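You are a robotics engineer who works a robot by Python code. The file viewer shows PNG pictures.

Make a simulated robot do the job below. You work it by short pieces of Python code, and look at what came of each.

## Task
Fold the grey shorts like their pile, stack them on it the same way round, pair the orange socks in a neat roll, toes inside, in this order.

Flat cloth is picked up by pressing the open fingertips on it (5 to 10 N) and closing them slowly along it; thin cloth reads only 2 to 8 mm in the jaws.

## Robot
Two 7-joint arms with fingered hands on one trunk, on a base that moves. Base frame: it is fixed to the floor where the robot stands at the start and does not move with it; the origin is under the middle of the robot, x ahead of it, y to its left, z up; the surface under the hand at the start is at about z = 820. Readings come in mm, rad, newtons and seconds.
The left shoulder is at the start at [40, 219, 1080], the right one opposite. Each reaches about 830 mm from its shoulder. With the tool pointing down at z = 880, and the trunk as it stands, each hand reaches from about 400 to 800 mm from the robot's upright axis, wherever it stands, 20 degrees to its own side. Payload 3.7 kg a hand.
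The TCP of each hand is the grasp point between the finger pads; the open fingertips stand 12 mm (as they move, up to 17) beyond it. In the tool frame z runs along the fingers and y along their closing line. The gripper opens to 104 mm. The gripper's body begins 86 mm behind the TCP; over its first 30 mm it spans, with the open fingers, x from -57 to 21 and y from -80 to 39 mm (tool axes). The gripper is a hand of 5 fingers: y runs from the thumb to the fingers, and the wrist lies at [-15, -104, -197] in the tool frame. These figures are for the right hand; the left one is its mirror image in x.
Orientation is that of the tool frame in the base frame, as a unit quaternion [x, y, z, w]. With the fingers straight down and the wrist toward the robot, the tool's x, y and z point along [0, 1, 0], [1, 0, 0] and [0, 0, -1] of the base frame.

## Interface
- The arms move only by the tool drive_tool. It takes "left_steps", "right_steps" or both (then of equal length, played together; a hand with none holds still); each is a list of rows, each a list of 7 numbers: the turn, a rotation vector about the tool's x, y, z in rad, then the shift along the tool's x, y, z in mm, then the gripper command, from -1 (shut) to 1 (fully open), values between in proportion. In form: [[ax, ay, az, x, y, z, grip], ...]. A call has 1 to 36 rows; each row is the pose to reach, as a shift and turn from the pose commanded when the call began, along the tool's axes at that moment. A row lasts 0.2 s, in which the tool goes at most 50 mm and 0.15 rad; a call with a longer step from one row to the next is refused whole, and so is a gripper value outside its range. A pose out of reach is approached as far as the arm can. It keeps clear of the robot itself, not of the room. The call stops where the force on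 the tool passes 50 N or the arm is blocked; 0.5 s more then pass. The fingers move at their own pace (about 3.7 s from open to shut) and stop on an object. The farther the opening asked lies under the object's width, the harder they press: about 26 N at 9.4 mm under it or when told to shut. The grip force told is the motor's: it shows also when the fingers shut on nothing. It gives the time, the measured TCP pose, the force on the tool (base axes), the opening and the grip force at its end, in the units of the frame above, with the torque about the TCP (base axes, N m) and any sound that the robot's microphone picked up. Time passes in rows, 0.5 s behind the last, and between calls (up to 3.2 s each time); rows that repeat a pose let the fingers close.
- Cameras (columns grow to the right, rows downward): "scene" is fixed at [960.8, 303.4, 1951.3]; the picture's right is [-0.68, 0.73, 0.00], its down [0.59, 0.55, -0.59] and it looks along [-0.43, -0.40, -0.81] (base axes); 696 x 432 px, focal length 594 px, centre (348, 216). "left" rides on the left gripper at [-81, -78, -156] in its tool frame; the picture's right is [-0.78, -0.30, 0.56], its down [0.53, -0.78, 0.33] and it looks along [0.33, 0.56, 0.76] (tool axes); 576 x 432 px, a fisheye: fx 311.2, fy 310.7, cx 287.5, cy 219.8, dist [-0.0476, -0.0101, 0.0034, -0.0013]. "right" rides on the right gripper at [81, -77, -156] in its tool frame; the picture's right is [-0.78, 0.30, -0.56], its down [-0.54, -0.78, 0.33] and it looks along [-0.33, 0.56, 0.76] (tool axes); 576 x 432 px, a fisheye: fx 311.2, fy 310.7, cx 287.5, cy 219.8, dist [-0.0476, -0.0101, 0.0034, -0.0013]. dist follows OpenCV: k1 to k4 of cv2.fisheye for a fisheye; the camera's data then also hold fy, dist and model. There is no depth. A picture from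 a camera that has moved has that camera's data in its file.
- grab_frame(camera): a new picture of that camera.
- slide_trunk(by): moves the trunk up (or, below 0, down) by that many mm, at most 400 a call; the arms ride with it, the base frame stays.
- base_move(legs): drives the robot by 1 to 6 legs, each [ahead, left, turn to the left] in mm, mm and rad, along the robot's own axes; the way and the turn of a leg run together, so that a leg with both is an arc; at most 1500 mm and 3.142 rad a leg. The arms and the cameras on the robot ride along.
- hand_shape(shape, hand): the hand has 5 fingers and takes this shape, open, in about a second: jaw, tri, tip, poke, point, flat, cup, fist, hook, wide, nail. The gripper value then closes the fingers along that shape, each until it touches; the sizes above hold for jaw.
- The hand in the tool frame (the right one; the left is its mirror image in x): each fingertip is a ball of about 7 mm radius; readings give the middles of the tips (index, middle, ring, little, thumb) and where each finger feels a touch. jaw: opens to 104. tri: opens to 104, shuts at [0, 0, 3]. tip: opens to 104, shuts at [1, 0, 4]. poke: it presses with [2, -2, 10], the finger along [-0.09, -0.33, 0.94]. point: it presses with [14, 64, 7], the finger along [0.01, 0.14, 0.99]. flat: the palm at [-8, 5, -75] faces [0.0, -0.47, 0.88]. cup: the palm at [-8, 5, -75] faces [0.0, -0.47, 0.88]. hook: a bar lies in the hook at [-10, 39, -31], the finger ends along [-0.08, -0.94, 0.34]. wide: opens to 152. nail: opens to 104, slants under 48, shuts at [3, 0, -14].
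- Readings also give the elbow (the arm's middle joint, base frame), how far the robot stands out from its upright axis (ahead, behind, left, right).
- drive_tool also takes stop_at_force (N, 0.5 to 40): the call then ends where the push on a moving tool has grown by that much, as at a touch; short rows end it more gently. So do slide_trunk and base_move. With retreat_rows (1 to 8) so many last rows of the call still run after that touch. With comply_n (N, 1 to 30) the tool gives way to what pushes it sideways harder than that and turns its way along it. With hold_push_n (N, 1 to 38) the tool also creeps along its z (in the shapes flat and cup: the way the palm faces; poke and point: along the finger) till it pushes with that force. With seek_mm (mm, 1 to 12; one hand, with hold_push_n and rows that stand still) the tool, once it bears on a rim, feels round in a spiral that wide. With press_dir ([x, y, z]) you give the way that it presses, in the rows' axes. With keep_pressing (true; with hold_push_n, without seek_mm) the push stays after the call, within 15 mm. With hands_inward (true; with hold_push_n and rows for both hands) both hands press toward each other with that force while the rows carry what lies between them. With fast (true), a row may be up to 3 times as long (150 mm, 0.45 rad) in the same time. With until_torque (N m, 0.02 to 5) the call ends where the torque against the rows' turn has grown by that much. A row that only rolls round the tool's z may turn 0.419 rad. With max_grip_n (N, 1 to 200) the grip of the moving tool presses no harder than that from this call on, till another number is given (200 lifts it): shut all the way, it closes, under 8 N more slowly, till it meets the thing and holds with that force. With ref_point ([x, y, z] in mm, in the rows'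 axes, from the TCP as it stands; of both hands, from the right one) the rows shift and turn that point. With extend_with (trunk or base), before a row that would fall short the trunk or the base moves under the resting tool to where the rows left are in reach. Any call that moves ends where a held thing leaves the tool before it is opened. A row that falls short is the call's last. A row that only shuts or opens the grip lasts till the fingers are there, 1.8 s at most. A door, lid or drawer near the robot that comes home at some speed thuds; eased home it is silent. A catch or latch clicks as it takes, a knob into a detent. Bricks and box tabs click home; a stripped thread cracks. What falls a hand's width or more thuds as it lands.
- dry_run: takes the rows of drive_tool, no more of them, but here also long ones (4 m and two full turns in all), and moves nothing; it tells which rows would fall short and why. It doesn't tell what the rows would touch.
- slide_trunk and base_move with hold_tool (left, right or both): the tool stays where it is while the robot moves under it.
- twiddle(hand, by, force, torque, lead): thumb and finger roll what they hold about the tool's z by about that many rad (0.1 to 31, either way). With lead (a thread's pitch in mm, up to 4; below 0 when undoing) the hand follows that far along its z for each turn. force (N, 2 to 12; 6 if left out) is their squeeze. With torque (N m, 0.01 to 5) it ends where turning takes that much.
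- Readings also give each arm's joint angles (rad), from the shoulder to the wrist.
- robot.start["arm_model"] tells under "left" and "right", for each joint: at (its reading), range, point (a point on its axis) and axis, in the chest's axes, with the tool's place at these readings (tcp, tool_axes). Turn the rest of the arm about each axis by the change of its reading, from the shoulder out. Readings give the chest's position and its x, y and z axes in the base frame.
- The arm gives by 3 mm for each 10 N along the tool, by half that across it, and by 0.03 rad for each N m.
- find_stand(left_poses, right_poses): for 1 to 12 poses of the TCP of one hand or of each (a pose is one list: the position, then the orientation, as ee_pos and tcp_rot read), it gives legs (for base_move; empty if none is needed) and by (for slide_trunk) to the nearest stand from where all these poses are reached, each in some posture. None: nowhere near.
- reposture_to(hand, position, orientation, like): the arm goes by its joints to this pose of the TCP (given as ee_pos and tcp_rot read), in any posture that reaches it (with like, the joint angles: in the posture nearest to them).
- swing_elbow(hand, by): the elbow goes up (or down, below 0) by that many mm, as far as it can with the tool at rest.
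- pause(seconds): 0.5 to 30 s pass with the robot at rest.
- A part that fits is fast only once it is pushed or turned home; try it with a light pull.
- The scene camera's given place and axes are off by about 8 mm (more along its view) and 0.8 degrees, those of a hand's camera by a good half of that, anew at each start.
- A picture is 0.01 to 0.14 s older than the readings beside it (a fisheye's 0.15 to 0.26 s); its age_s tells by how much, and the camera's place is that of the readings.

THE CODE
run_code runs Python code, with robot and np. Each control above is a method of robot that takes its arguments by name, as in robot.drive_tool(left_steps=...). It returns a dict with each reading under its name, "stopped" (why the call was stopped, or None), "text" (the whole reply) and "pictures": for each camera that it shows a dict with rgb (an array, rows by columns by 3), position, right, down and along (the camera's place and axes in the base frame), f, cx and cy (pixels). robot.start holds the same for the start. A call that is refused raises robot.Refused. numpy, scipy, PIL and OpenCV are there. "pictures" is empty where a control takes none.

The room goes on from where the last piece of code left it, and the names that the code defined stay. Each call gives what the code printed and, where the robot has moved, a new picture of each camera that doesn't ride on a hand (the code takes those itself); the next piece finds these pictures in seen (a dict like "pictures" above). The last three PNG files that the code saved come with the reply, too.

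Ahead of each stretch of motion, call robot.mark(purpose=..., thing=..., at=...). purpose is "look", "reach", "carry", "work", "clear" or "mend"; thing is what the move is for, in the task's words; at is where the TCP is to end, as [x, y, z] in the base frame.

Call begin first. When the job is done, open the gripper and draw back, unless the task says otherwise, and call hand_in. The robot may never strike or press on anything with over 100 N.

Request:
begin()

```text
The code runs in /workdir/runs/start0.
time: 0.0
left_ee_pos: [471.3, -2.8, 1036.2]
left_tcp_rot: [0.707, 0.707, -0.001, -0.005]
left_force: [0.0, 0.0, 0.0]
left_torque: [0.0, 0.0, 0.0]
left_gripper_width: 103.7
left_grasp_force: 0.0
left_shape: jaw
left_fingertips: [[-5.8, 58.0, 3.4], [10.6, 58.6, 4.0], [28.0, 60.9, -0.1], [42.7, 57.8, -19.2], [-0.1, -58.6, 2.4]]
left_joint angles: [1.885, 0.316, -1.419, 1.773, 1.276, -1.679, 1.417]
left_elbow: [332.1, 298.8, 1177.2]
right_ee_pos: [320.8, -331.9, 1094.5]
right_tcp_rot: [0.708, 0.706, -0.002, -0.003]
right_force: [0.0, 0.0, 0.0]
right_torque: [0.0, 0.0, 0.0]
right_gripper_width: 103.7
right_grasp_force: 0.0
right_shape: jaw
right_fingertips: [[4.8, 58.6, 3.3], [-11.3, 59.3, 3.6], [-27.9, 59.2, -0.4], [-43.6, 56.4, -18.7], [-0.1, -59.1, 1.6]]
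right_joint angles: [0.435, 1.841, 0.318, 2.232, -1.3, 1.491, -2.419]
right_elbow: [19.0, -523.1, 1169.9]
trunk travel left (down, up): [-317.0, 155.0]
robot x, y, heading: [-4.4, -1.4, -0.003]
stands out: [550.0, 390.0, 360.0, 600.0]
chest position: [1.0, -1.6, 1079.1]
chest axes: [[1.0, 0.0, -0.0008], [0.0, 1.0, 0.0016], [0.0008, -0.0016, 1.0]]
at 0 s; pictures: scene
```

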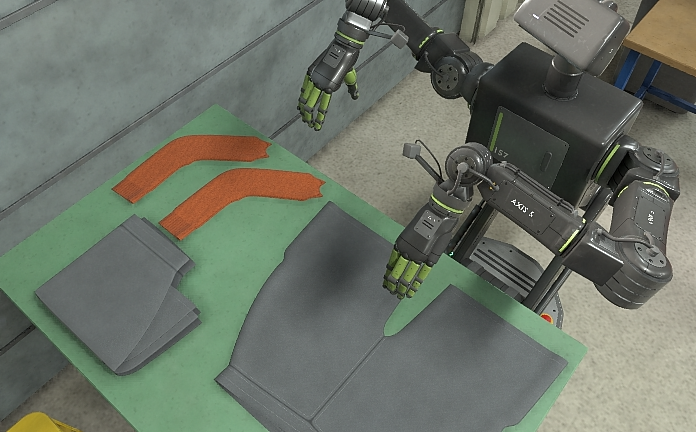

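```python
import numpy as np, cv2, json
from PIL import Image
st=robot.start
print(st.keys())
for k,v in st['pictures'].items():
    print(k,{a:b for a,b in v.items() if a!='rgb'})
P={}
for c in ['scene','left','right']:
    r=robot.grab_frame(camera=c)
    P[c]=r['pictures'][c]
    print(c,{a:b for a,b in P[c].items() if a!='rgb'})
def up(a,s): return cv2.resize(a,None,fx=s,fy=s,interpolation=cv2.INTER_CUBIC)
Image.fromarray(up(P['scene']['rgb'],2.5)).save('scene.png')
Image.fromarray(up(P['left']['rgb'],2)).save('left.png')
Image.fromarray(up(P['right']['rgb'],2)).save('right.png')
print(st['arm_model'])
```

```text
dict_keys(['stopped', 'text', 'time', 'left_ee_pos', 'left_tcp_rot', 'left_force', 'left_torque', 'left_gripper_width', 'left_grasp_force', 'left_shape', 'left_fingertips', 'left_joint angles', 'left_elbow', 'right_ee_pos', 'right_tcp_rot', 'right_force', 'right_torque', 'right_gripper_width', 'right_grasp_force', 'right_shape', 'right_fingertips', 'right_joint angles', 'right_elbow', 'trunk travel left (down, up)', 'robot x, y, heading', 'stands out', 'chest position', 'chest axes', 'pictures', 'arm_model'])
scene {'position': array([ 960.8,  303.4, 1951.3]), 'right': array([-0.6806,  0.7326,  0.    ]), 'down': array([ 0.5912,  0.5493, -0.5906]), 'along': array([-0.4327, -0.402 , -0.807 ]), 'f': 593.5, 'cx': 348.0, 'cy': 216.0, 'age_s': 0.028}
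right {'position': array([ 243.9, -251.6, 1251.6]), 'right': array([ 0.2968, -0.7791,  0.5522]), 'down': array([-0.7822, -0.5301, -0.3274]), 'along': array([ 0.5478, -0.3347, -0.7668]), 'f': 311.2, 'cx': 287.5, 'cy': 219.8, 'fy': 310.7, 'dist': array([-0.0476, -0.0101,  0.0034, -0.0013]), 'model': 'fisheye', 'age_s': 0.25}
left {'position': array([ 394.8,  -85.4, 1192.9]), 'right': array([-0.3018, -0.7723, -0.559 ]), 'down': array([-0.7792,  0.5377, -0.3222]), 'along': array([ 0.5493,  0.3383, -0.764 ]), 'f': 311.2, 'cx': 287.5, 'cy': 219.8, 'fy': 310.7, 'dist': array([-0.0476, -0.0101,  0.0034, -0.0013]), 'model': 'fisheye', 'age_s': 0.19}
scene {'position': array([ 960.8,  303.4, 1951.3]), 'right': array([-0.6806,  0.7326,  0.    ]), 'down': array([ 0.5912,  0.5493, -0.5906]), 'along': array([-0.4327, -0.402 , -0.807 ]), 'f': 593.5, 'cx': 348.0, 'cy': 216.0, 'age_s': 0.028}
left {'position': array([ 394.8,  -85.4, 1192.9]), 'right': array([-0.3018, -0.7723, -0.559 ]), 'down': array([-0.7792,  0.5377, -0.3222]), 'along': array([ 0.5493,  0.3383, -0.764 ]), 'f': 311.2, 'cx': 287.5, 'cy': 219.8, 'fy': 310.7, 'dist': array([-0.0476, -0.0101,  0.0034, -0.0013]), 'model': 'fisheye', 'age_s': 0.19}
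right {'position': array([ 243.9, -251.6, 1251.6]), 'right': array([ 0.2968, -0.7791,  0.5522]), 'down': array([-0.7822, -0.5301, -0.3274]), 'along': array([ 0.5478, -0.3347, -0.7668]), 'f': 311.2, 'cx': 287.5, 'cy': 219.8, 'fy': 310.7, 'dist': array([-0.0476, -0.0101,  0.0034, -0.0013]), 'model': 'fisheye', 'age_s': 0.25}
{'left': {'at': [1.88443, 0.31625, -1.41965, 1.77395, 1.27653, -1.67848, 1.41738], 'range': [[-1.15192, 2.96706], [-0.40143, 2.56563], [-2.56563, 2.56563], [0.03491, 2.51327], [-2.86234, 2.86234], [-2.00713, 2.00713], [-3.00197, 3.00197]], 'point': [[39.1, 152.3, 0.4], [39.1, 220.9, 0.3], [125.2, 250.5, 28.2], [330.8, 300.9, 98.2], [354.9, 211.1, 121.4], [366.5, 15.4, 156.3], [399.3, 15.5, 112.2]], 'axis': [[0.0, -1.0, 0.0016], [-0.3094, 0.0015, 0.9509], [-0.9038, -0.3114, -0.2935], [0.3504, -0.1446, -0.9254], [-0.0584, 0.9827, -0.1757], [-0.793, -0.1525, -0.5898], [-0.5966, -0.0013, 0.8025]], 'slides': [False, False, False, False, False, False, False], 'tcp': [469.7, 0.7, -41.6], 'tool_axes': [[-0.0006, 1.0, 0.0012], [1.0, 0.0006, -0.0065], [-0.0065, 0.0012, -1.0]]}, 'right': {'at': [0.43389, 1.84202, 0.31713, 2.23245, -1.29975, 1.49051, -2.41833], 'range': [[-1.15192, 2.96706], [-0.40143, 2.56563], [-2.56563, 2.56563], [0.03491, 2.51327], [-2.86234, 2.86234], [-2.00713, 2.00713], [-3.00197, 3.00197]], 'point': [[39.1, -148.9, 0.9], [39.1, -217.4, 1.0], [28.4, -309.1, 24.2], [18.1, -521.2, 92.0], [86.2, -473.7, 139.7], [215.5, -342.6, 215.5], [248.3, -342.8, 171.3]], 'axis': [[0.0, -1.0, 0.0016], [-0.907, -0.0007, -0.4212], [-0.1128, -0.9631, 0.2445], [-0.6684, 0.2556, 0.6985], [0.6494, 0.6585, 0.3804], [-0.5285, 0.7504, -0.397], [0.5972, -0.0038, -0.8021]], 'slides': [False, False, False, False, False, False, False], 'tcp': [318.8, -328.3, 17.6], 'tool_axes':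 [[0.0033, 1.0, -0.0023], [1.0, -0.0033, -0.0058], [-0.0058, -0.0022, -1.0]]}}
at 0 s; pictures: scene.png, left.png, right.png
```

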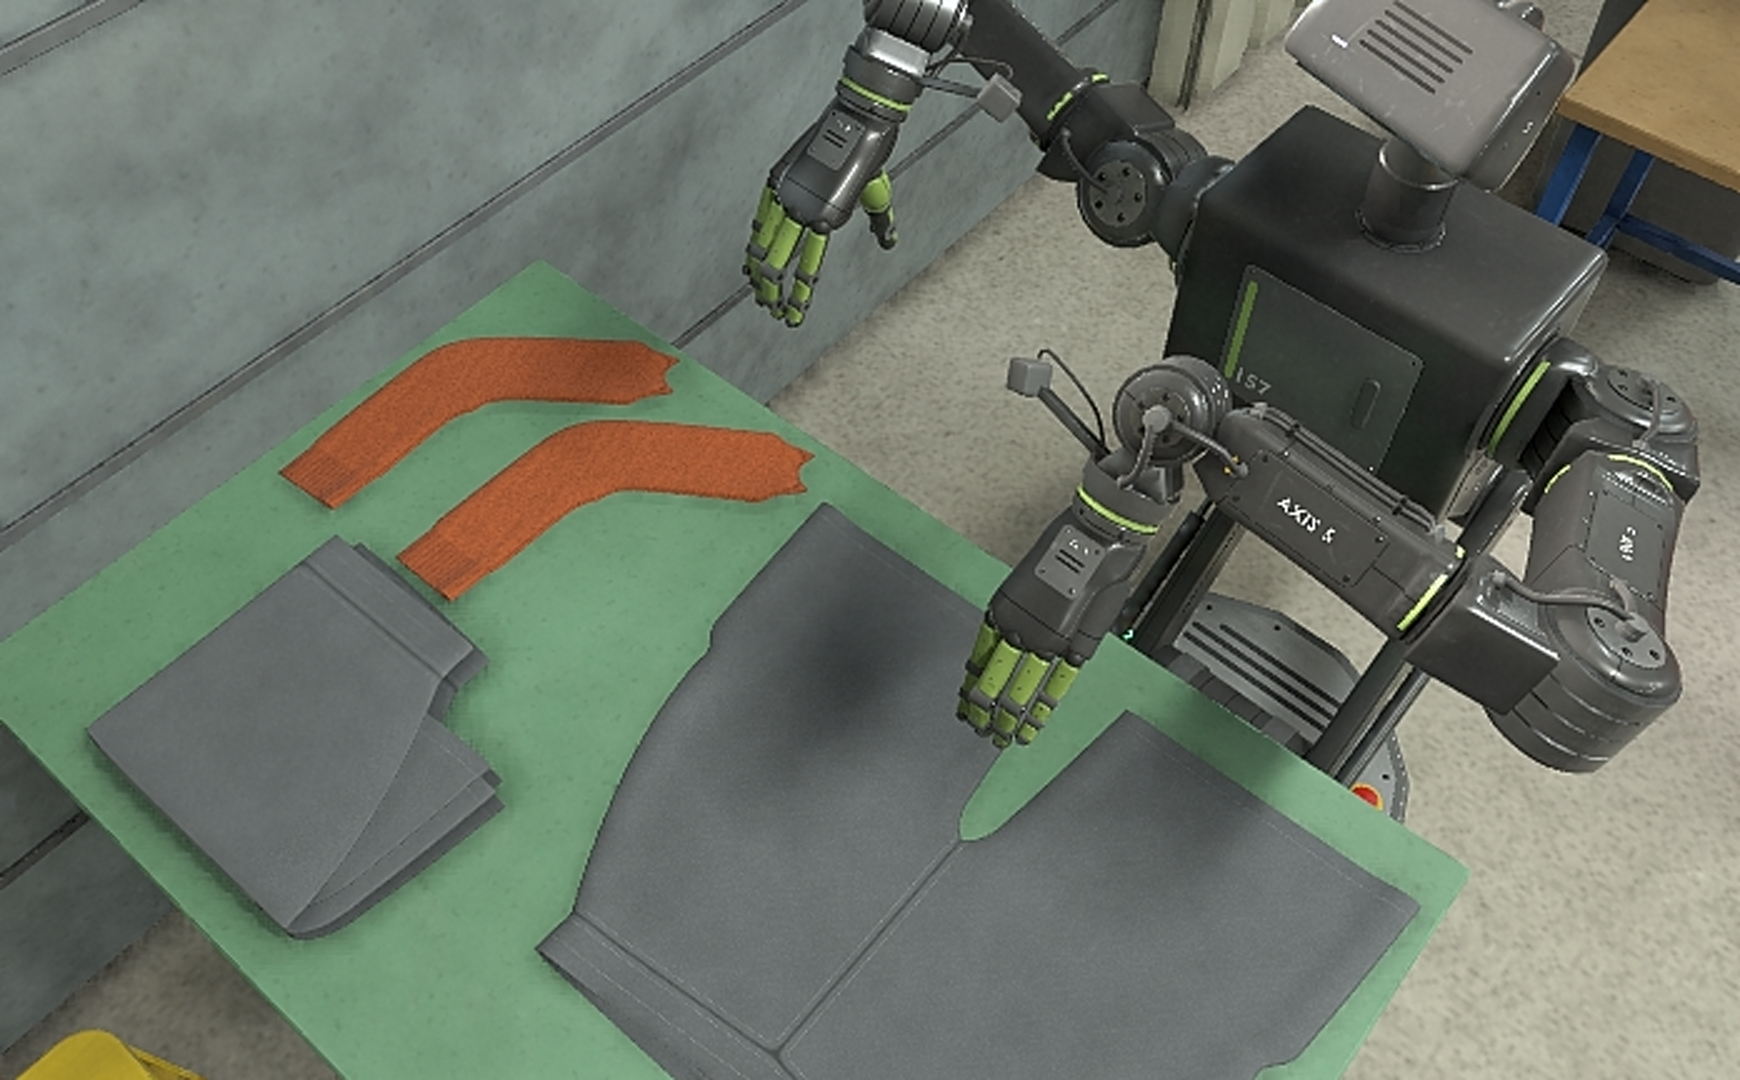

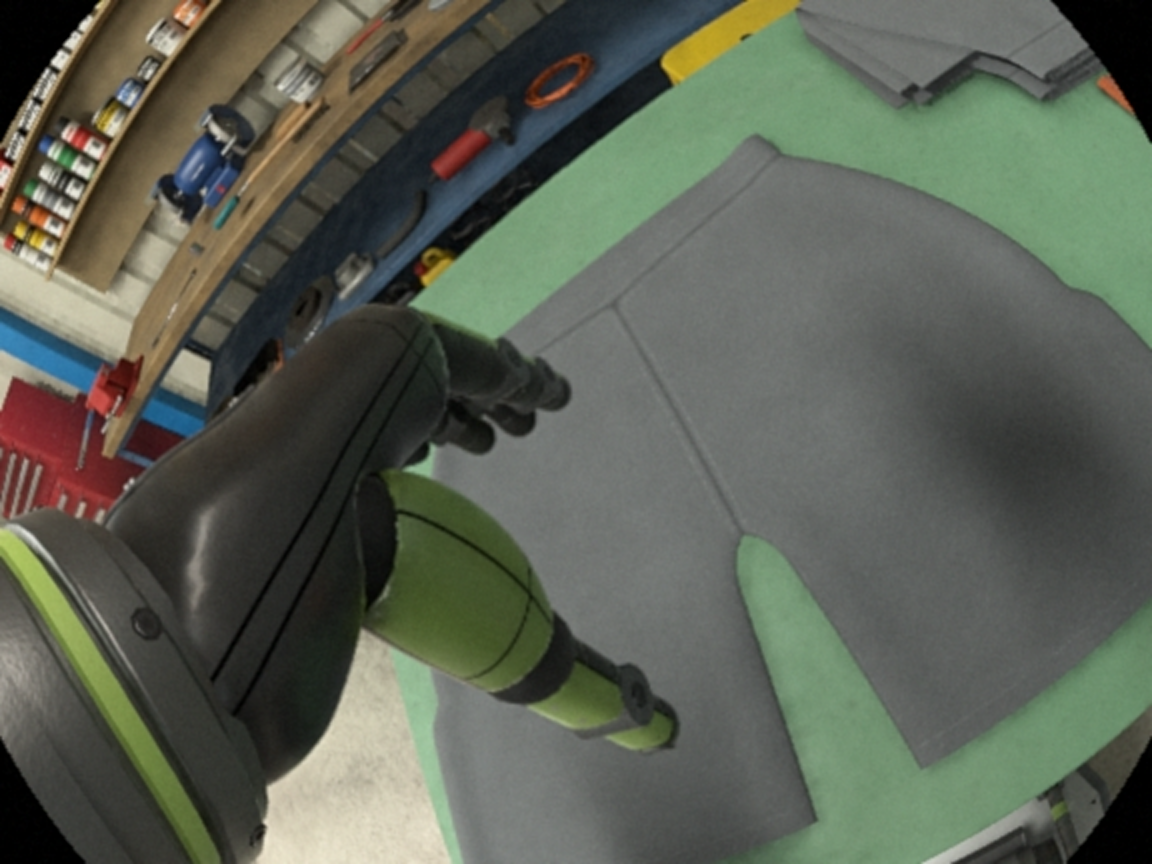

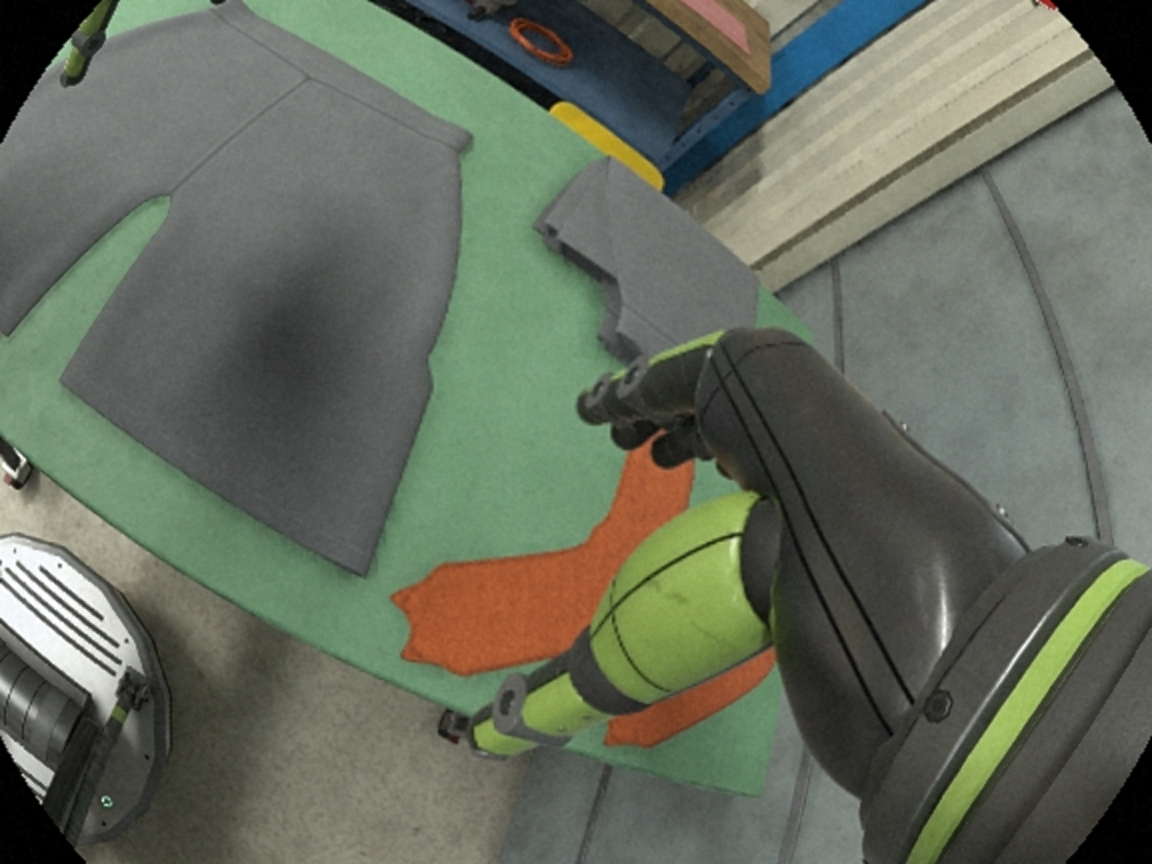

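```python
def proj(p,X):
    X=np.asarray(X,float); d=X-p['position']
    x=d@p['right']; y=d@p['down']; z=d@p['along']
    if p.get('model')=='fisheye':
        r=np.hypot(x,y); th=np.arctan2(r,z); k=p['dist']
        td=th*(1+k[0]*th**2+k[1]*th**4+k[2]*th**6+k[3]*th**8)
        s=td/np.maximum(r,1e-9)
        u=p['cx']+p['f']*x*s; v=p['cy']+p['fy']*y*s
        bad=th>1.35
        return np.where(bad,-1e4,u),np.where(bad,-1e4,v)
    return p['cx']+p['f']*x/z, p['cy']+p['f']*y/z
def ray(p,u,v):
    if p.get('model')=='fisheye':
        a=(u-p['cx'])/p['f']; b=(v-p['cy'])/p['fy']; td=np.hypot(a,b); k=p['dist']; th=td
        for _ in range(20):
            th=td/(1+k[0]*th**2+k[1]*th**4+k[2]*th**6+k[3]*th**8)
        s=np.sin(th)/max(td,1e-9)
        d=a*s*p['right']+b*s*p['down']+np.cos(th)*p['along']
    else:
        d=(u-p['cx'])/p['f']*p['right']+(v-p['cy'])/p['f']*p['down']+p['along']
    return d/np.linalg.norm(d)
def onz(p,u,v,z=820):
    d=ray(p,u,v); return p['position']+d*(z-p['position'][2])/d[2]
def tri(obs):
    A=np.zeros((3,3));b=np.zeros(3)
    for p,u,v in obs:
        d=ray(p,u,v);M=np.eye(3)-np.outer(d,d);A+=M;b+=M@p['position']
    X=np.linalg.solve(A,b)
    return X,[float(np.linalg.norm(np.cross(X-p['position'],ray(p,u,v)))) for p,u,v in obs]
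def ortho(p,z=820,xr=(150,1000),yr=(-800,500),s=1.2,grid=100,gain=None):
    # up = +x, left=+y
    H=int((xr[1]-xr[0])*s);W=int((yr[1]-yr[0])*s)
    xs=xr[1]-np.arange(H)/s; ys=yr[1]-np.arange(W)/s
    X=np.stack([np.repeat(xs[:,None],W,1),np.repeat(ys[None,:],H,0),np.full((H,W),z)],-1)
    u,v=proj(p,X)
    im=cv2.remap(p['rgb'],u.astype(np.float32),v.astype(np.float32),cv2.INTER_CUBIC)
    if gain: im=np.clip((im.astype(float)-gain[0])*gain[1],0,255).astype(np.uint8)
    im=np.ascontiguousarray(im)
    if grid:
        ov=im.copy()
        for x in range(int(np.ceil(xr[0]/grid))*grid,int(xr[1])+1,grid):
            r=int(round((xr[1]-x)*s)); cv2.line(ov,(0,r),(W,r),(255,255,0),1); cv2.putText(im,str(x),(2,r-2),0,0.45,(255,255,0),1);cv2.putText(ov,str(x),(2,r-2),0,0.45,(255,255,0),1)
        for y in range(int(np.ceil(yr[0]/grid))*grid,int(yr[1])+1,grid):
            c=int(round((yr[1]-y)*s)); cv2.line(ov,(c,0),(c,H),(255,255,0),1); cv2.putText(im,str(y),(c+2,12),0,0.45,(255,255,0),1);cv2.putText(ov,str(y),(c+2,12),0,0.45,(255,255,0),1)
        im=cv2.addWeighted(im,0.7,ov,0.3,0)
    return im
def save(a,n): Image.fromarray(a).save(n)
P0=dict(P)
for c in P: save(ortho(P[c]),f'o_{c}.png')
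S,L,R=P['scene'],P['left'],P['right']
def q(p,u,v,s): return (p,(u+0.5)/s-0.5,(v+0.5)/s-0.5)
pts={'waistR':[q(S,537,948,2.5),q(L,756,134,2),q(R,472,137,2)],
'hemRin':[q(L,924,768,2),q(R,61,381,2)],
'hemLin':[q(S,1127,710,2.5),q(L,817,820,2),q(R,8,335,2)],
'hemRout':[q(S,825,502,2.5),q(R,366,576,2)],
'seam':[q(S,781,1050,2.5),q(L,616,304,2),q(R,309,78,2)],
'crotch':[q(S,962,840,2.5),q(L,744,534,2),q(R,170,195,2)],
'corner':[q(S,540,261,2.5),q(R,762,796,2)],
'toe':[q(S,813,456,2.5),q(R,402,655,2)]}
for k,o in pts.items():
    X,e=tri(o);print(k,X.round(1),np.round(e,1),[onz(*a).round(0)[:2] for a in o])
```

```text
waistR [ 824.  -189.1  817.6] [5.4 6.1 1.8] [array([ 824., -182.]), array([ 827., -194.]), array([ 818., -190.])]
hemRin [338.  -49.5 826.9] [1.1 1.1] [array([336., -48.]), array([340., -47.])]
hemLin [336.2  25.4 818.4] [2.5 2.5 2.7] [array([336.,  28.]), array([335.,  23.]), array([339.,  24.])]
hemRout [ 350.6 -324.8  820.1] [0.9 0.9] [array([ 350., -324.]), array([ 351., -326.])]
seam [752.5   5.8 817.3] [8.8 6.6 2.3] [array([749.,  15.]), array([755.,  -0.]), array([750.,   2.])]
crotch [527.1  -2.4 815.2] [4.5 3.1 1.8] [array([527.,   3.]), array([526.,  -7.]), array([526.,  -6.])]
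corner [ 309.9 -806.4  800.2] [2.3 2.3] [array([ 323., -784.]), array([ 307., -785.])]
toe [ 312.7 -376.1  812.6] [0.7 0.7] [array([ 317., -372.]), array([ 311., -373.])]
at 0 s; pictures: o_scene.png, o_left.png, o_right.png
```

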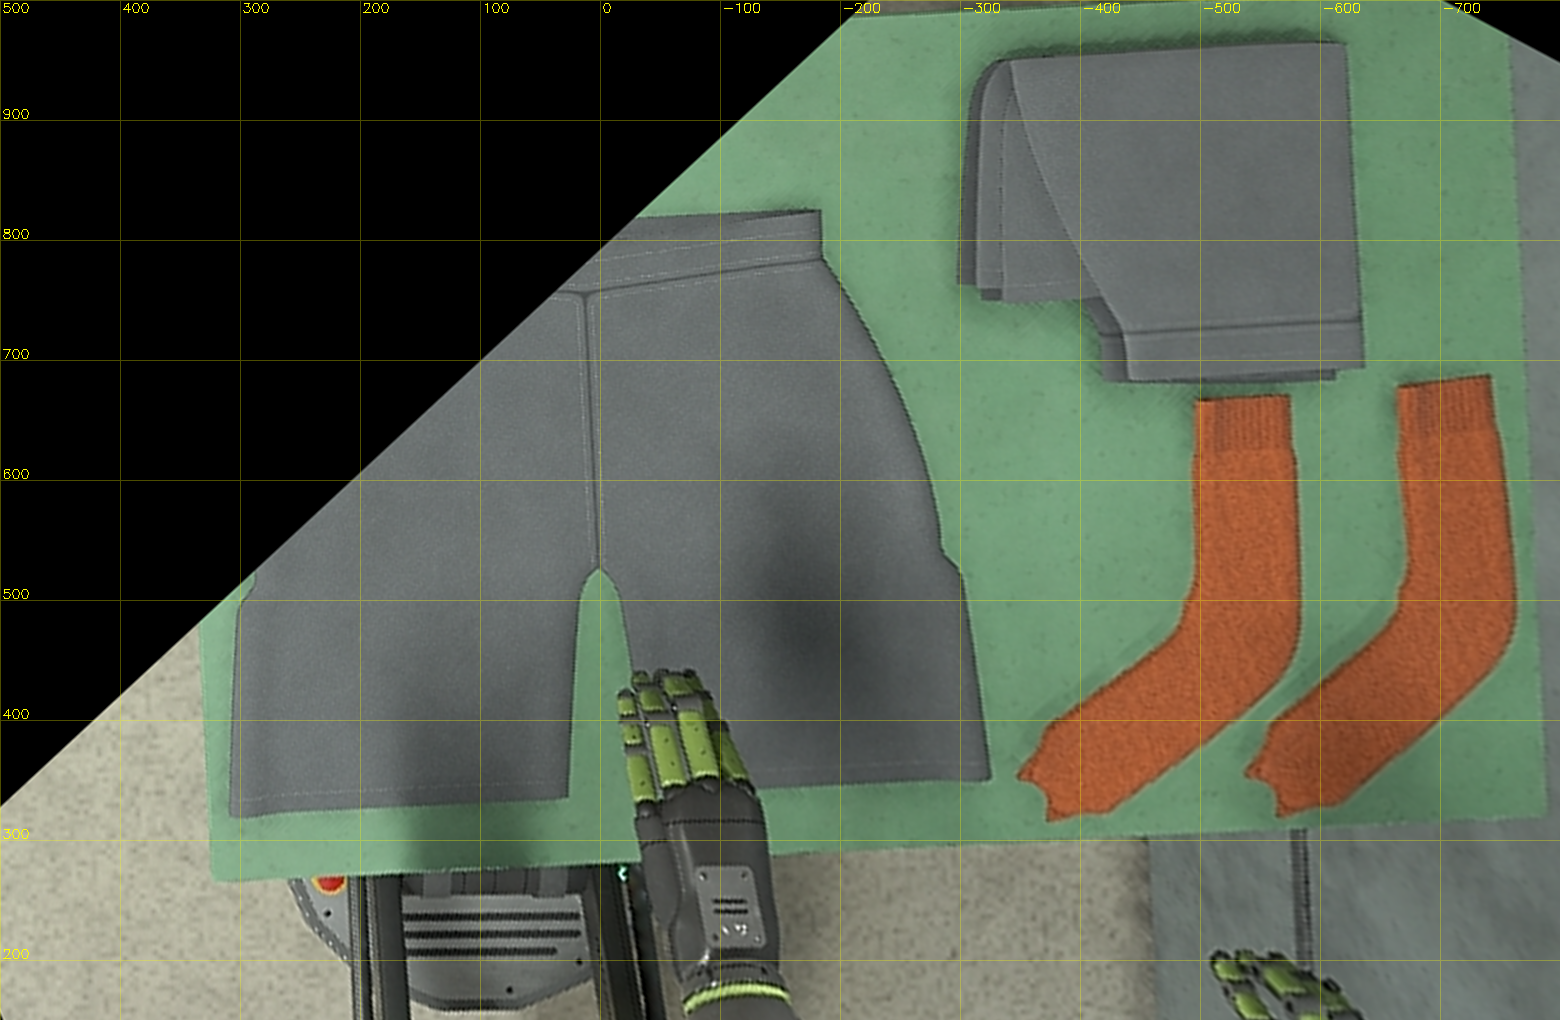

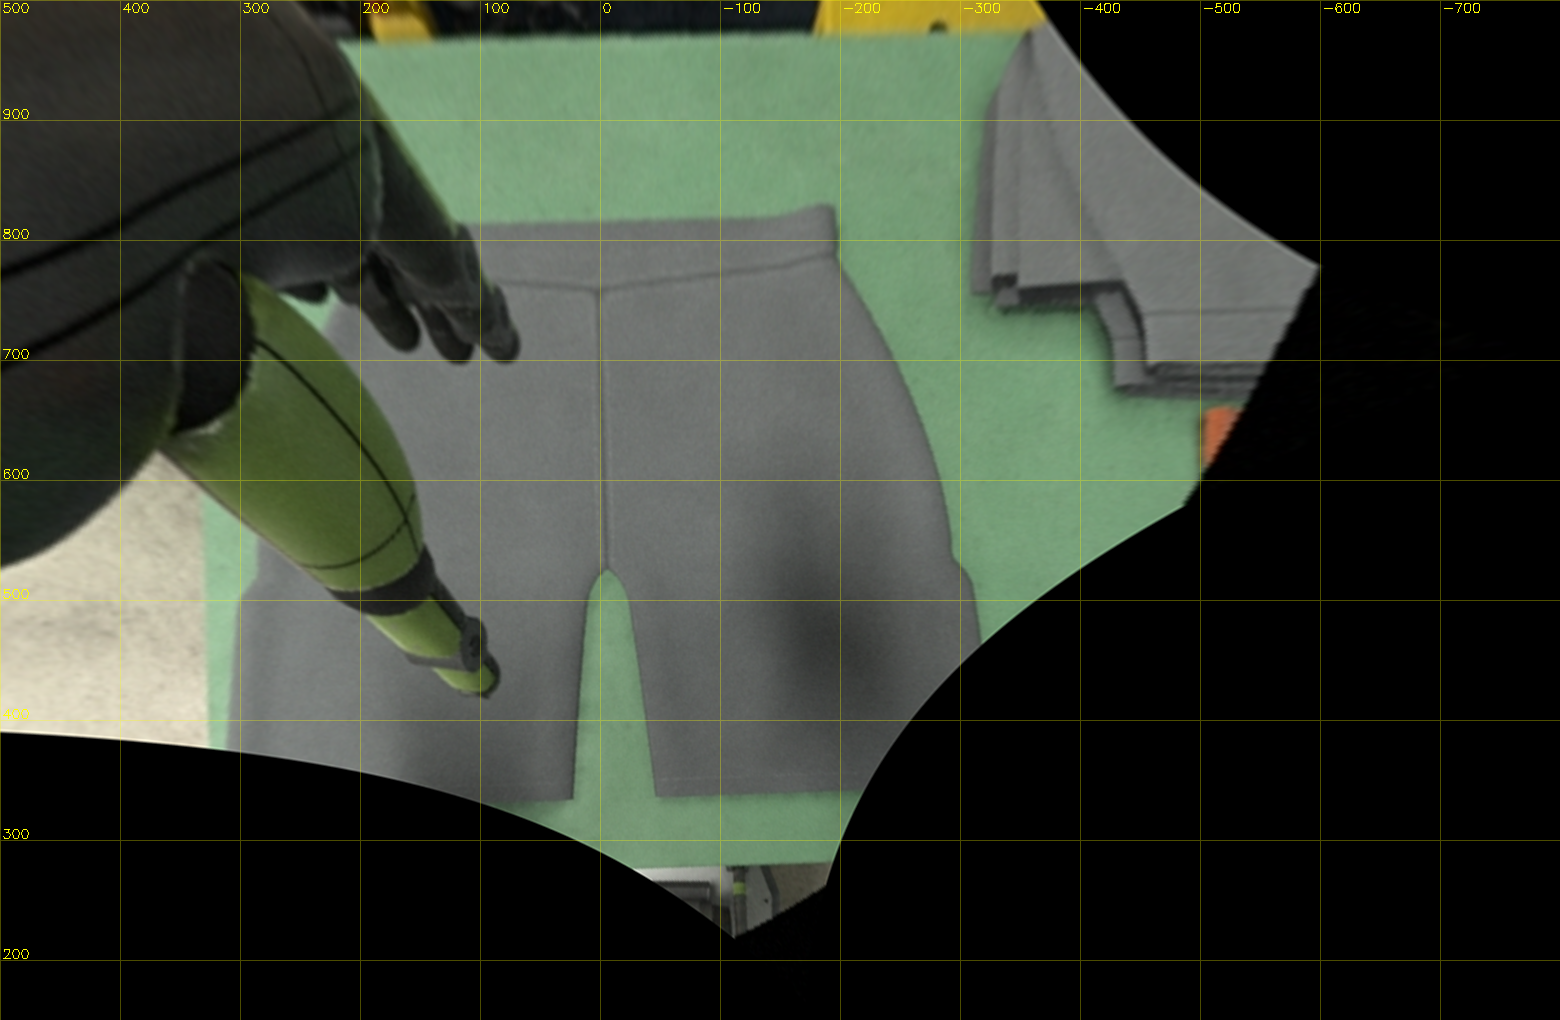

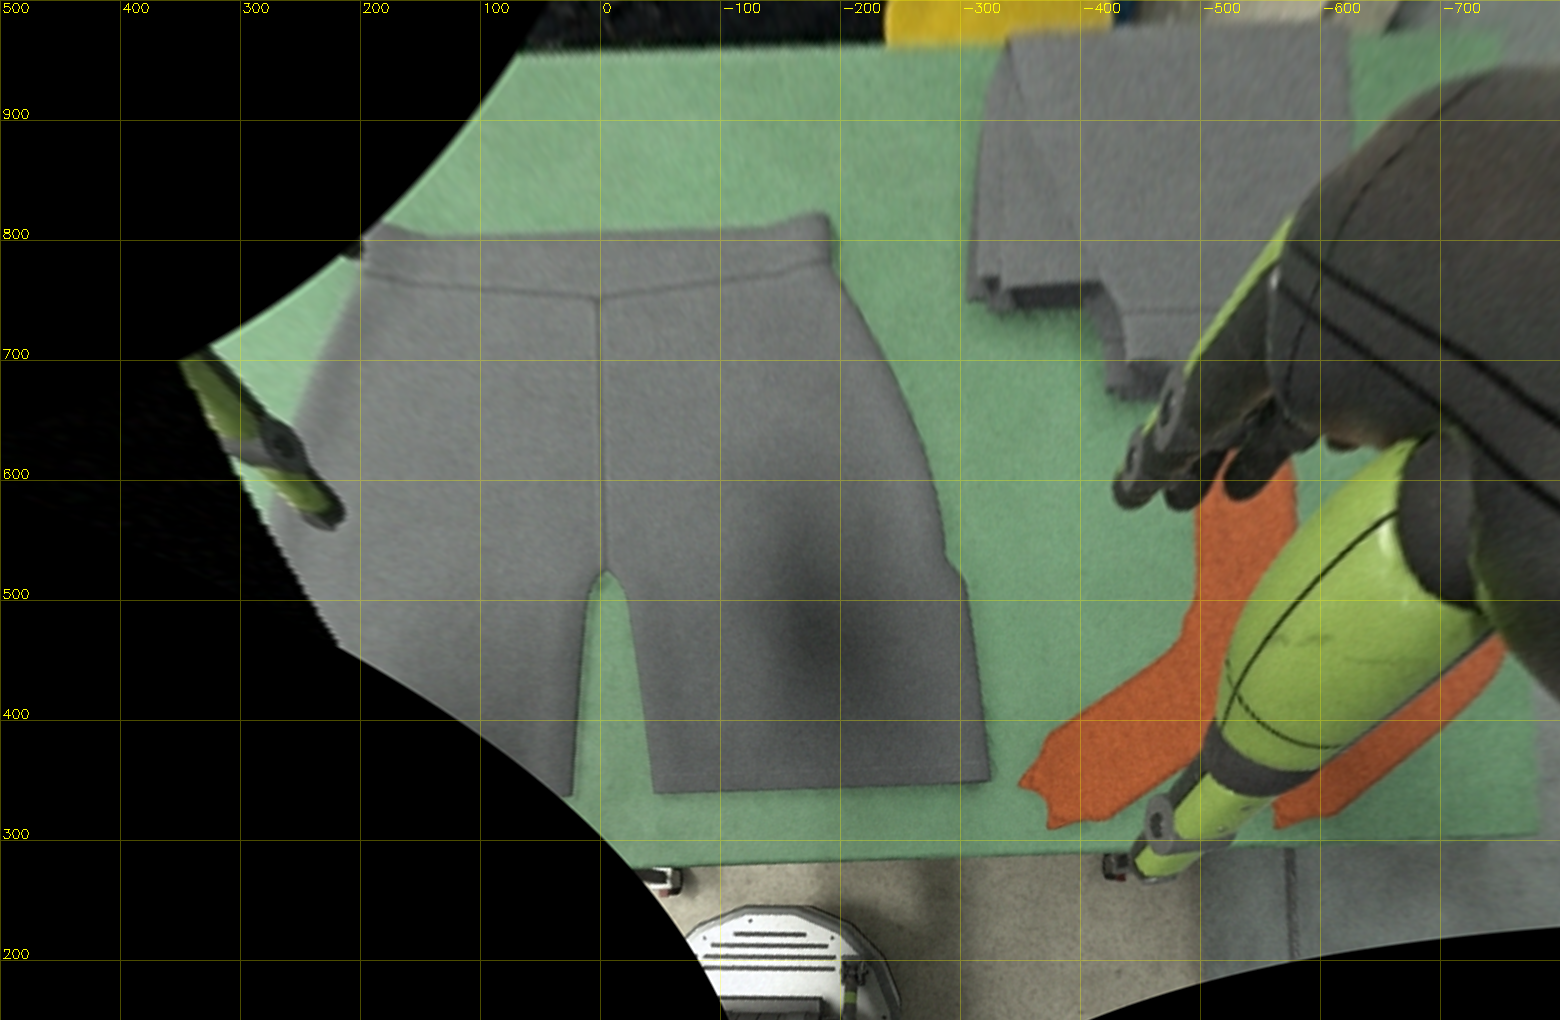

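```python
def crop(p,u0,v0,u1,v1,s=6,g=(40,2.2)):
    a=p['rgb'][v0:v1,u0:u1]
    a=up(a,s).astype(float)
    if g: a=np.clip((a-g[0])*g[1],0,255)
    return a.astype(np.uint8)
def avg(c,n=6):
    ps=[robot.grab_frame(camera=c)['pictures'][c] for _ in range(n)]
    p=dict(ps[-1]); p['rgb']=np.mean([x['rgb'].astype(float) for x in ps],0).round().astype(np.uint8)
    return p,ps
S,ps=avg('scene'); print(np.abs(ps[0]['rgb'].astype(int)-ps[1]['rgb']).mean())
L,_=avg('left'); R,_=avg('right')
save(crop(S,25,205,215,385,7),'a.png')
save(crop(L,385,0,576,80,8),'b.png')
save(crop(R,255,65,395,195,8),'c.png')
```

```text
1.054599918404995
at 0 s; pictures: a.png, b.png, c.png
```

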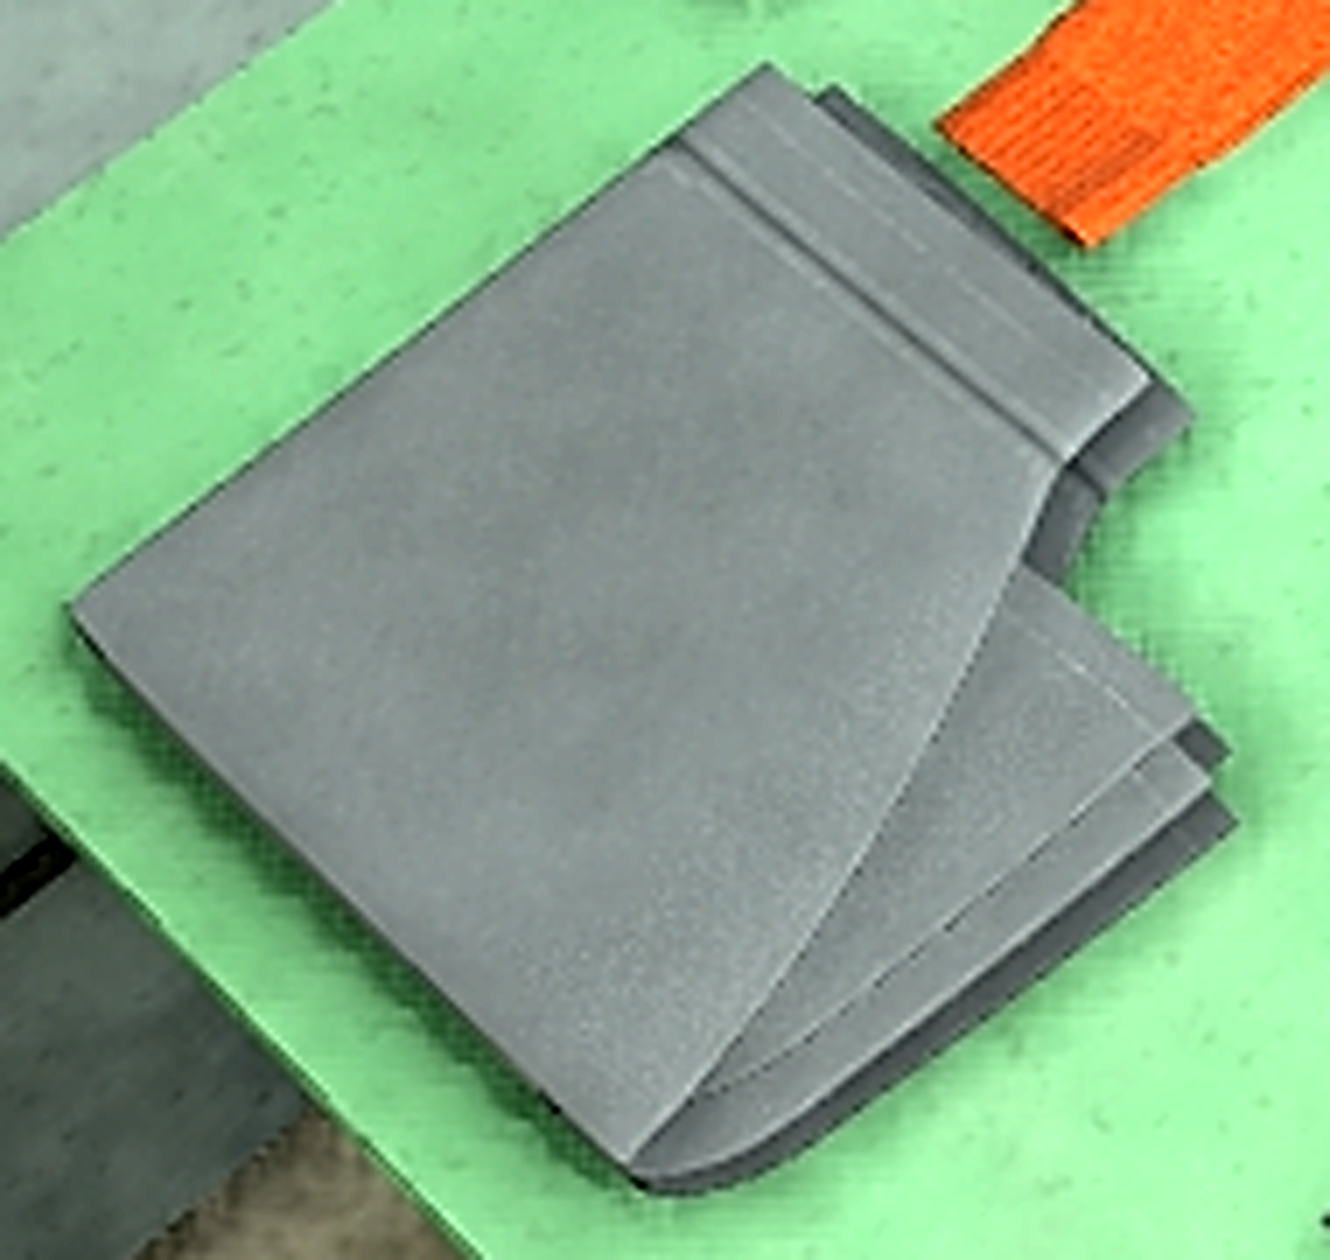

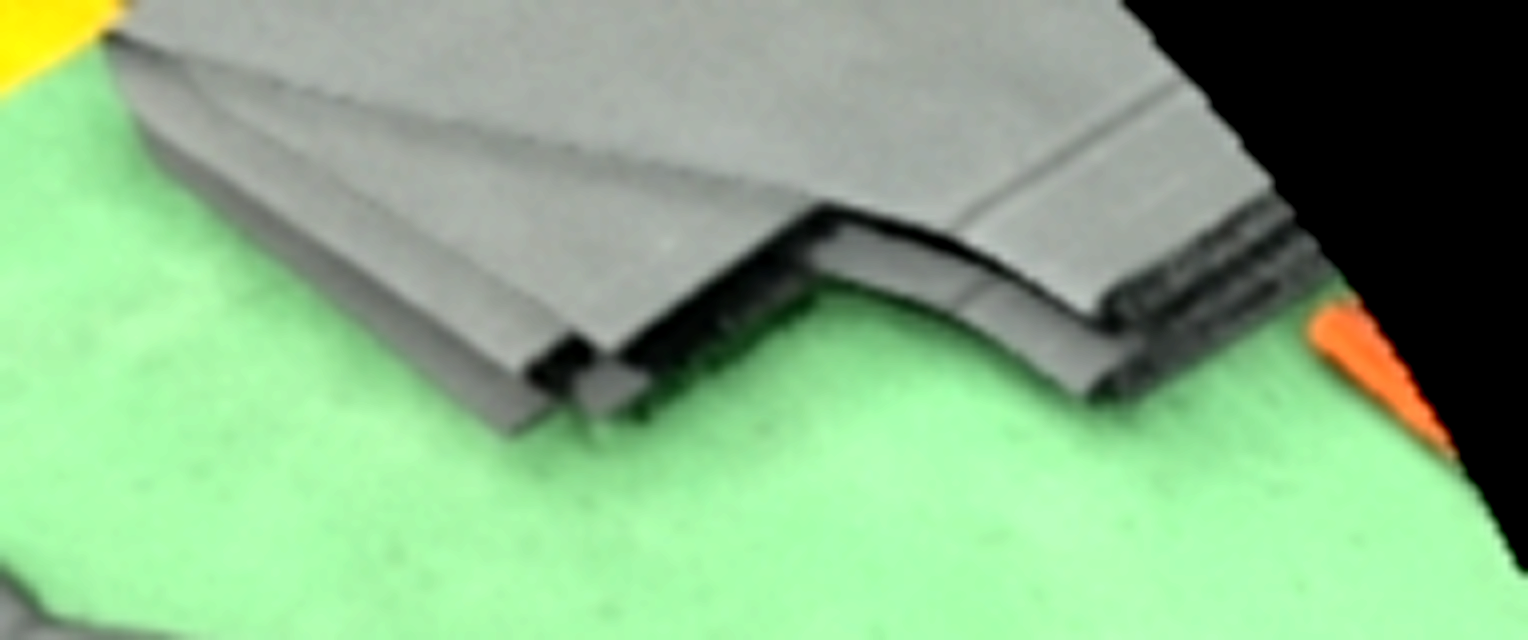

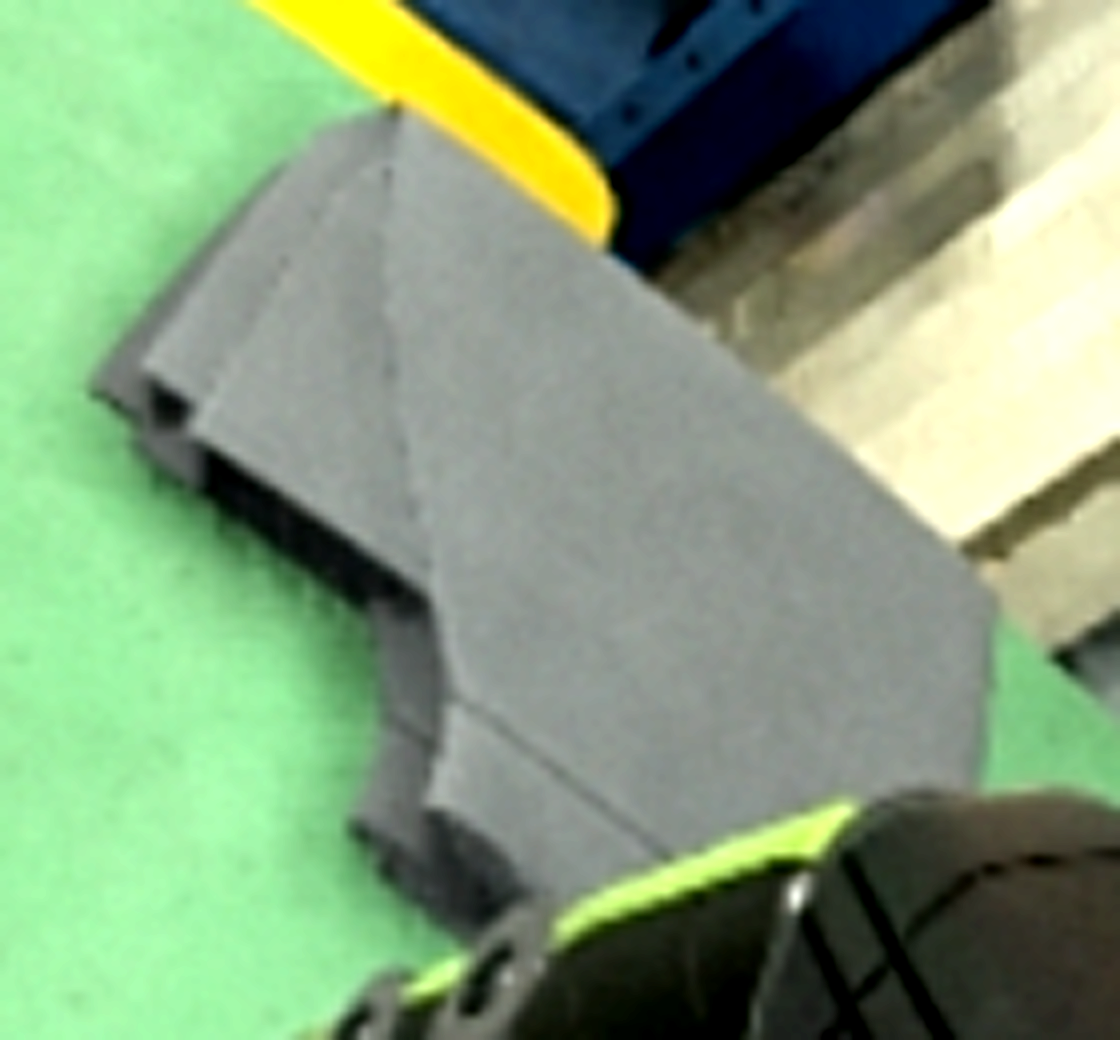

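```python
def qc(p,u,v,u0,v0,s): return (p,u0+(u+0.5)/s-0.5,v0+(v+0.5)/s-0.5)
a=lambda u,v: qc(S,u,v,25,205,7)
b=lambda u,v: qc(L,u,v,385,0,8)
c=lambda u,v: qc(R,u,v,255,65,8)
pts={'top waist outer':[a(1152,378),b(1095,318),c(428,805)],
'top waist seam outer':[a(1063,460),b(950,235),c(447,695)],
'low waist outer':[a(1197,415),b(1088,402),c(350,828)],
'top hem1':[a(1192,715),b(605,355),c(195,428)],
'top hem2':[a(1214,782),b(515,378),c(140,368)],
'low hem2':[a(1240,822),b(512,437),c(92,388)],
'fold outer':[a(630,1162),b(108,36),c(402,104)],
'fold center':[a(66,607),c(1000,600)]}
for k,o in pts.items():
    X,e=tri(o);print(k,X.round(1),np.round(e,1))
print('waist center',onz(*a(768,62),z=850), onz(*a(835,85),z=835))
for u,v in [(780,410),(1030,185),(160,905),(20,1050)]:
    print('wall-floor',onz(*q(S,u,v,2.5),z=0))
for u,v in [(505,860),(530,770),(690,200),(770,290)]:
    print('wall-floor R',onz(*q(R,u,v,2),z=0))
print('yellow',tri([q(S,100,1035,2.5),q(R,660,185,2)]))
for u,v in [(450,725),(12,465),(170,720),(130,600),(20,535),(90,840)]:
    print('base R',[onz(*q(R,u,v,2),z=z).round() for z in (0,150,300)])
save(crop(R,0,200,260,432,5,g=(0,1.4)),'a.png')
save(crop(S,430,150,640,380,5,g=(0,1.6)),'b.png')
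save(crop(L,440,330,576,432,6,g=(0,1.6)),'c.png')
```

```text
top waist outer [ 684.1 -436.1  833.4] [4.1 6.2 2.3]
top waist seam outer [ 722.8 -430.2  834.7] [3.  5.5 3. ]
low waist outer [ 679.2 -425.7  815.7] [3.7 5.7 2.2]
top hem1 [ 751.2 -335.   829.3] [3.8 4.5 0.9]
top hem2 [ 760.5 -314.1  827.5] [4.3 5.  0.8]
low hem2 [ 760.8 -307.9  811.6] [5.5 6.  0.6]
fold outer [ 947.2 -338.8  833.5] [5.1 6.3 1.3]
fold center [ 963.8 -615.6  827.7] [1.4 1.4]
waist center [ 700.43443583 -611.35911954  850.        ] [ 687.310393   -599.53353784  835.        ]
wall-floor [-1.84641919e+02 -9.76554358e+02 -2.27373675e-13]
wall-floor [ -938.01223387 -1031.1206093      0.        ]
wall-floor [1039.62827633 -963.49093844    0.        ]
wall-floor [1270.88045747 -920.91993157    0.        ]
wall-floor R [   78.40415569 -1000.28638151     0.        ]
wall-floor R [ 311.6390947  -981.38410782    0.        ]
wall-floor R [2482.69926966 -896.37724753    0.        ]
wall-floor R [ 2370.67545827 -1399.61632672     0.        ]
yellow (array([1104.89839798, -435.0666051 ,  745.76919013]), [15.837105734016982, 15.837105734016802])
base R [array([ 343., -761.,    0.]), array([ 331., -700.,  150.]), array([ 319., -639.,  300.])]
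base R [array([309., 332.,   0.]), array([301., 262., 150.]), array([293., 192., 300.])]
base R [array([  78., -226.,    0.]), array([  98., -229.,  150.]), array([ 118., -232.,  300.])]
base R [array([246., -55.,   0.]), array([246., -78., 150.]), array([ 246., -102.,  300.])]
base R [array([205., 230.,   0.]), array([210., 173., 150.]), array([215., 115., 300.])]
base R [array([-281., -148.,    0.]), array([-218., -160.,  150.]), array([-155., -173.,  300.])]
at 0 s; pictures: a.png, b.png, c.png
```

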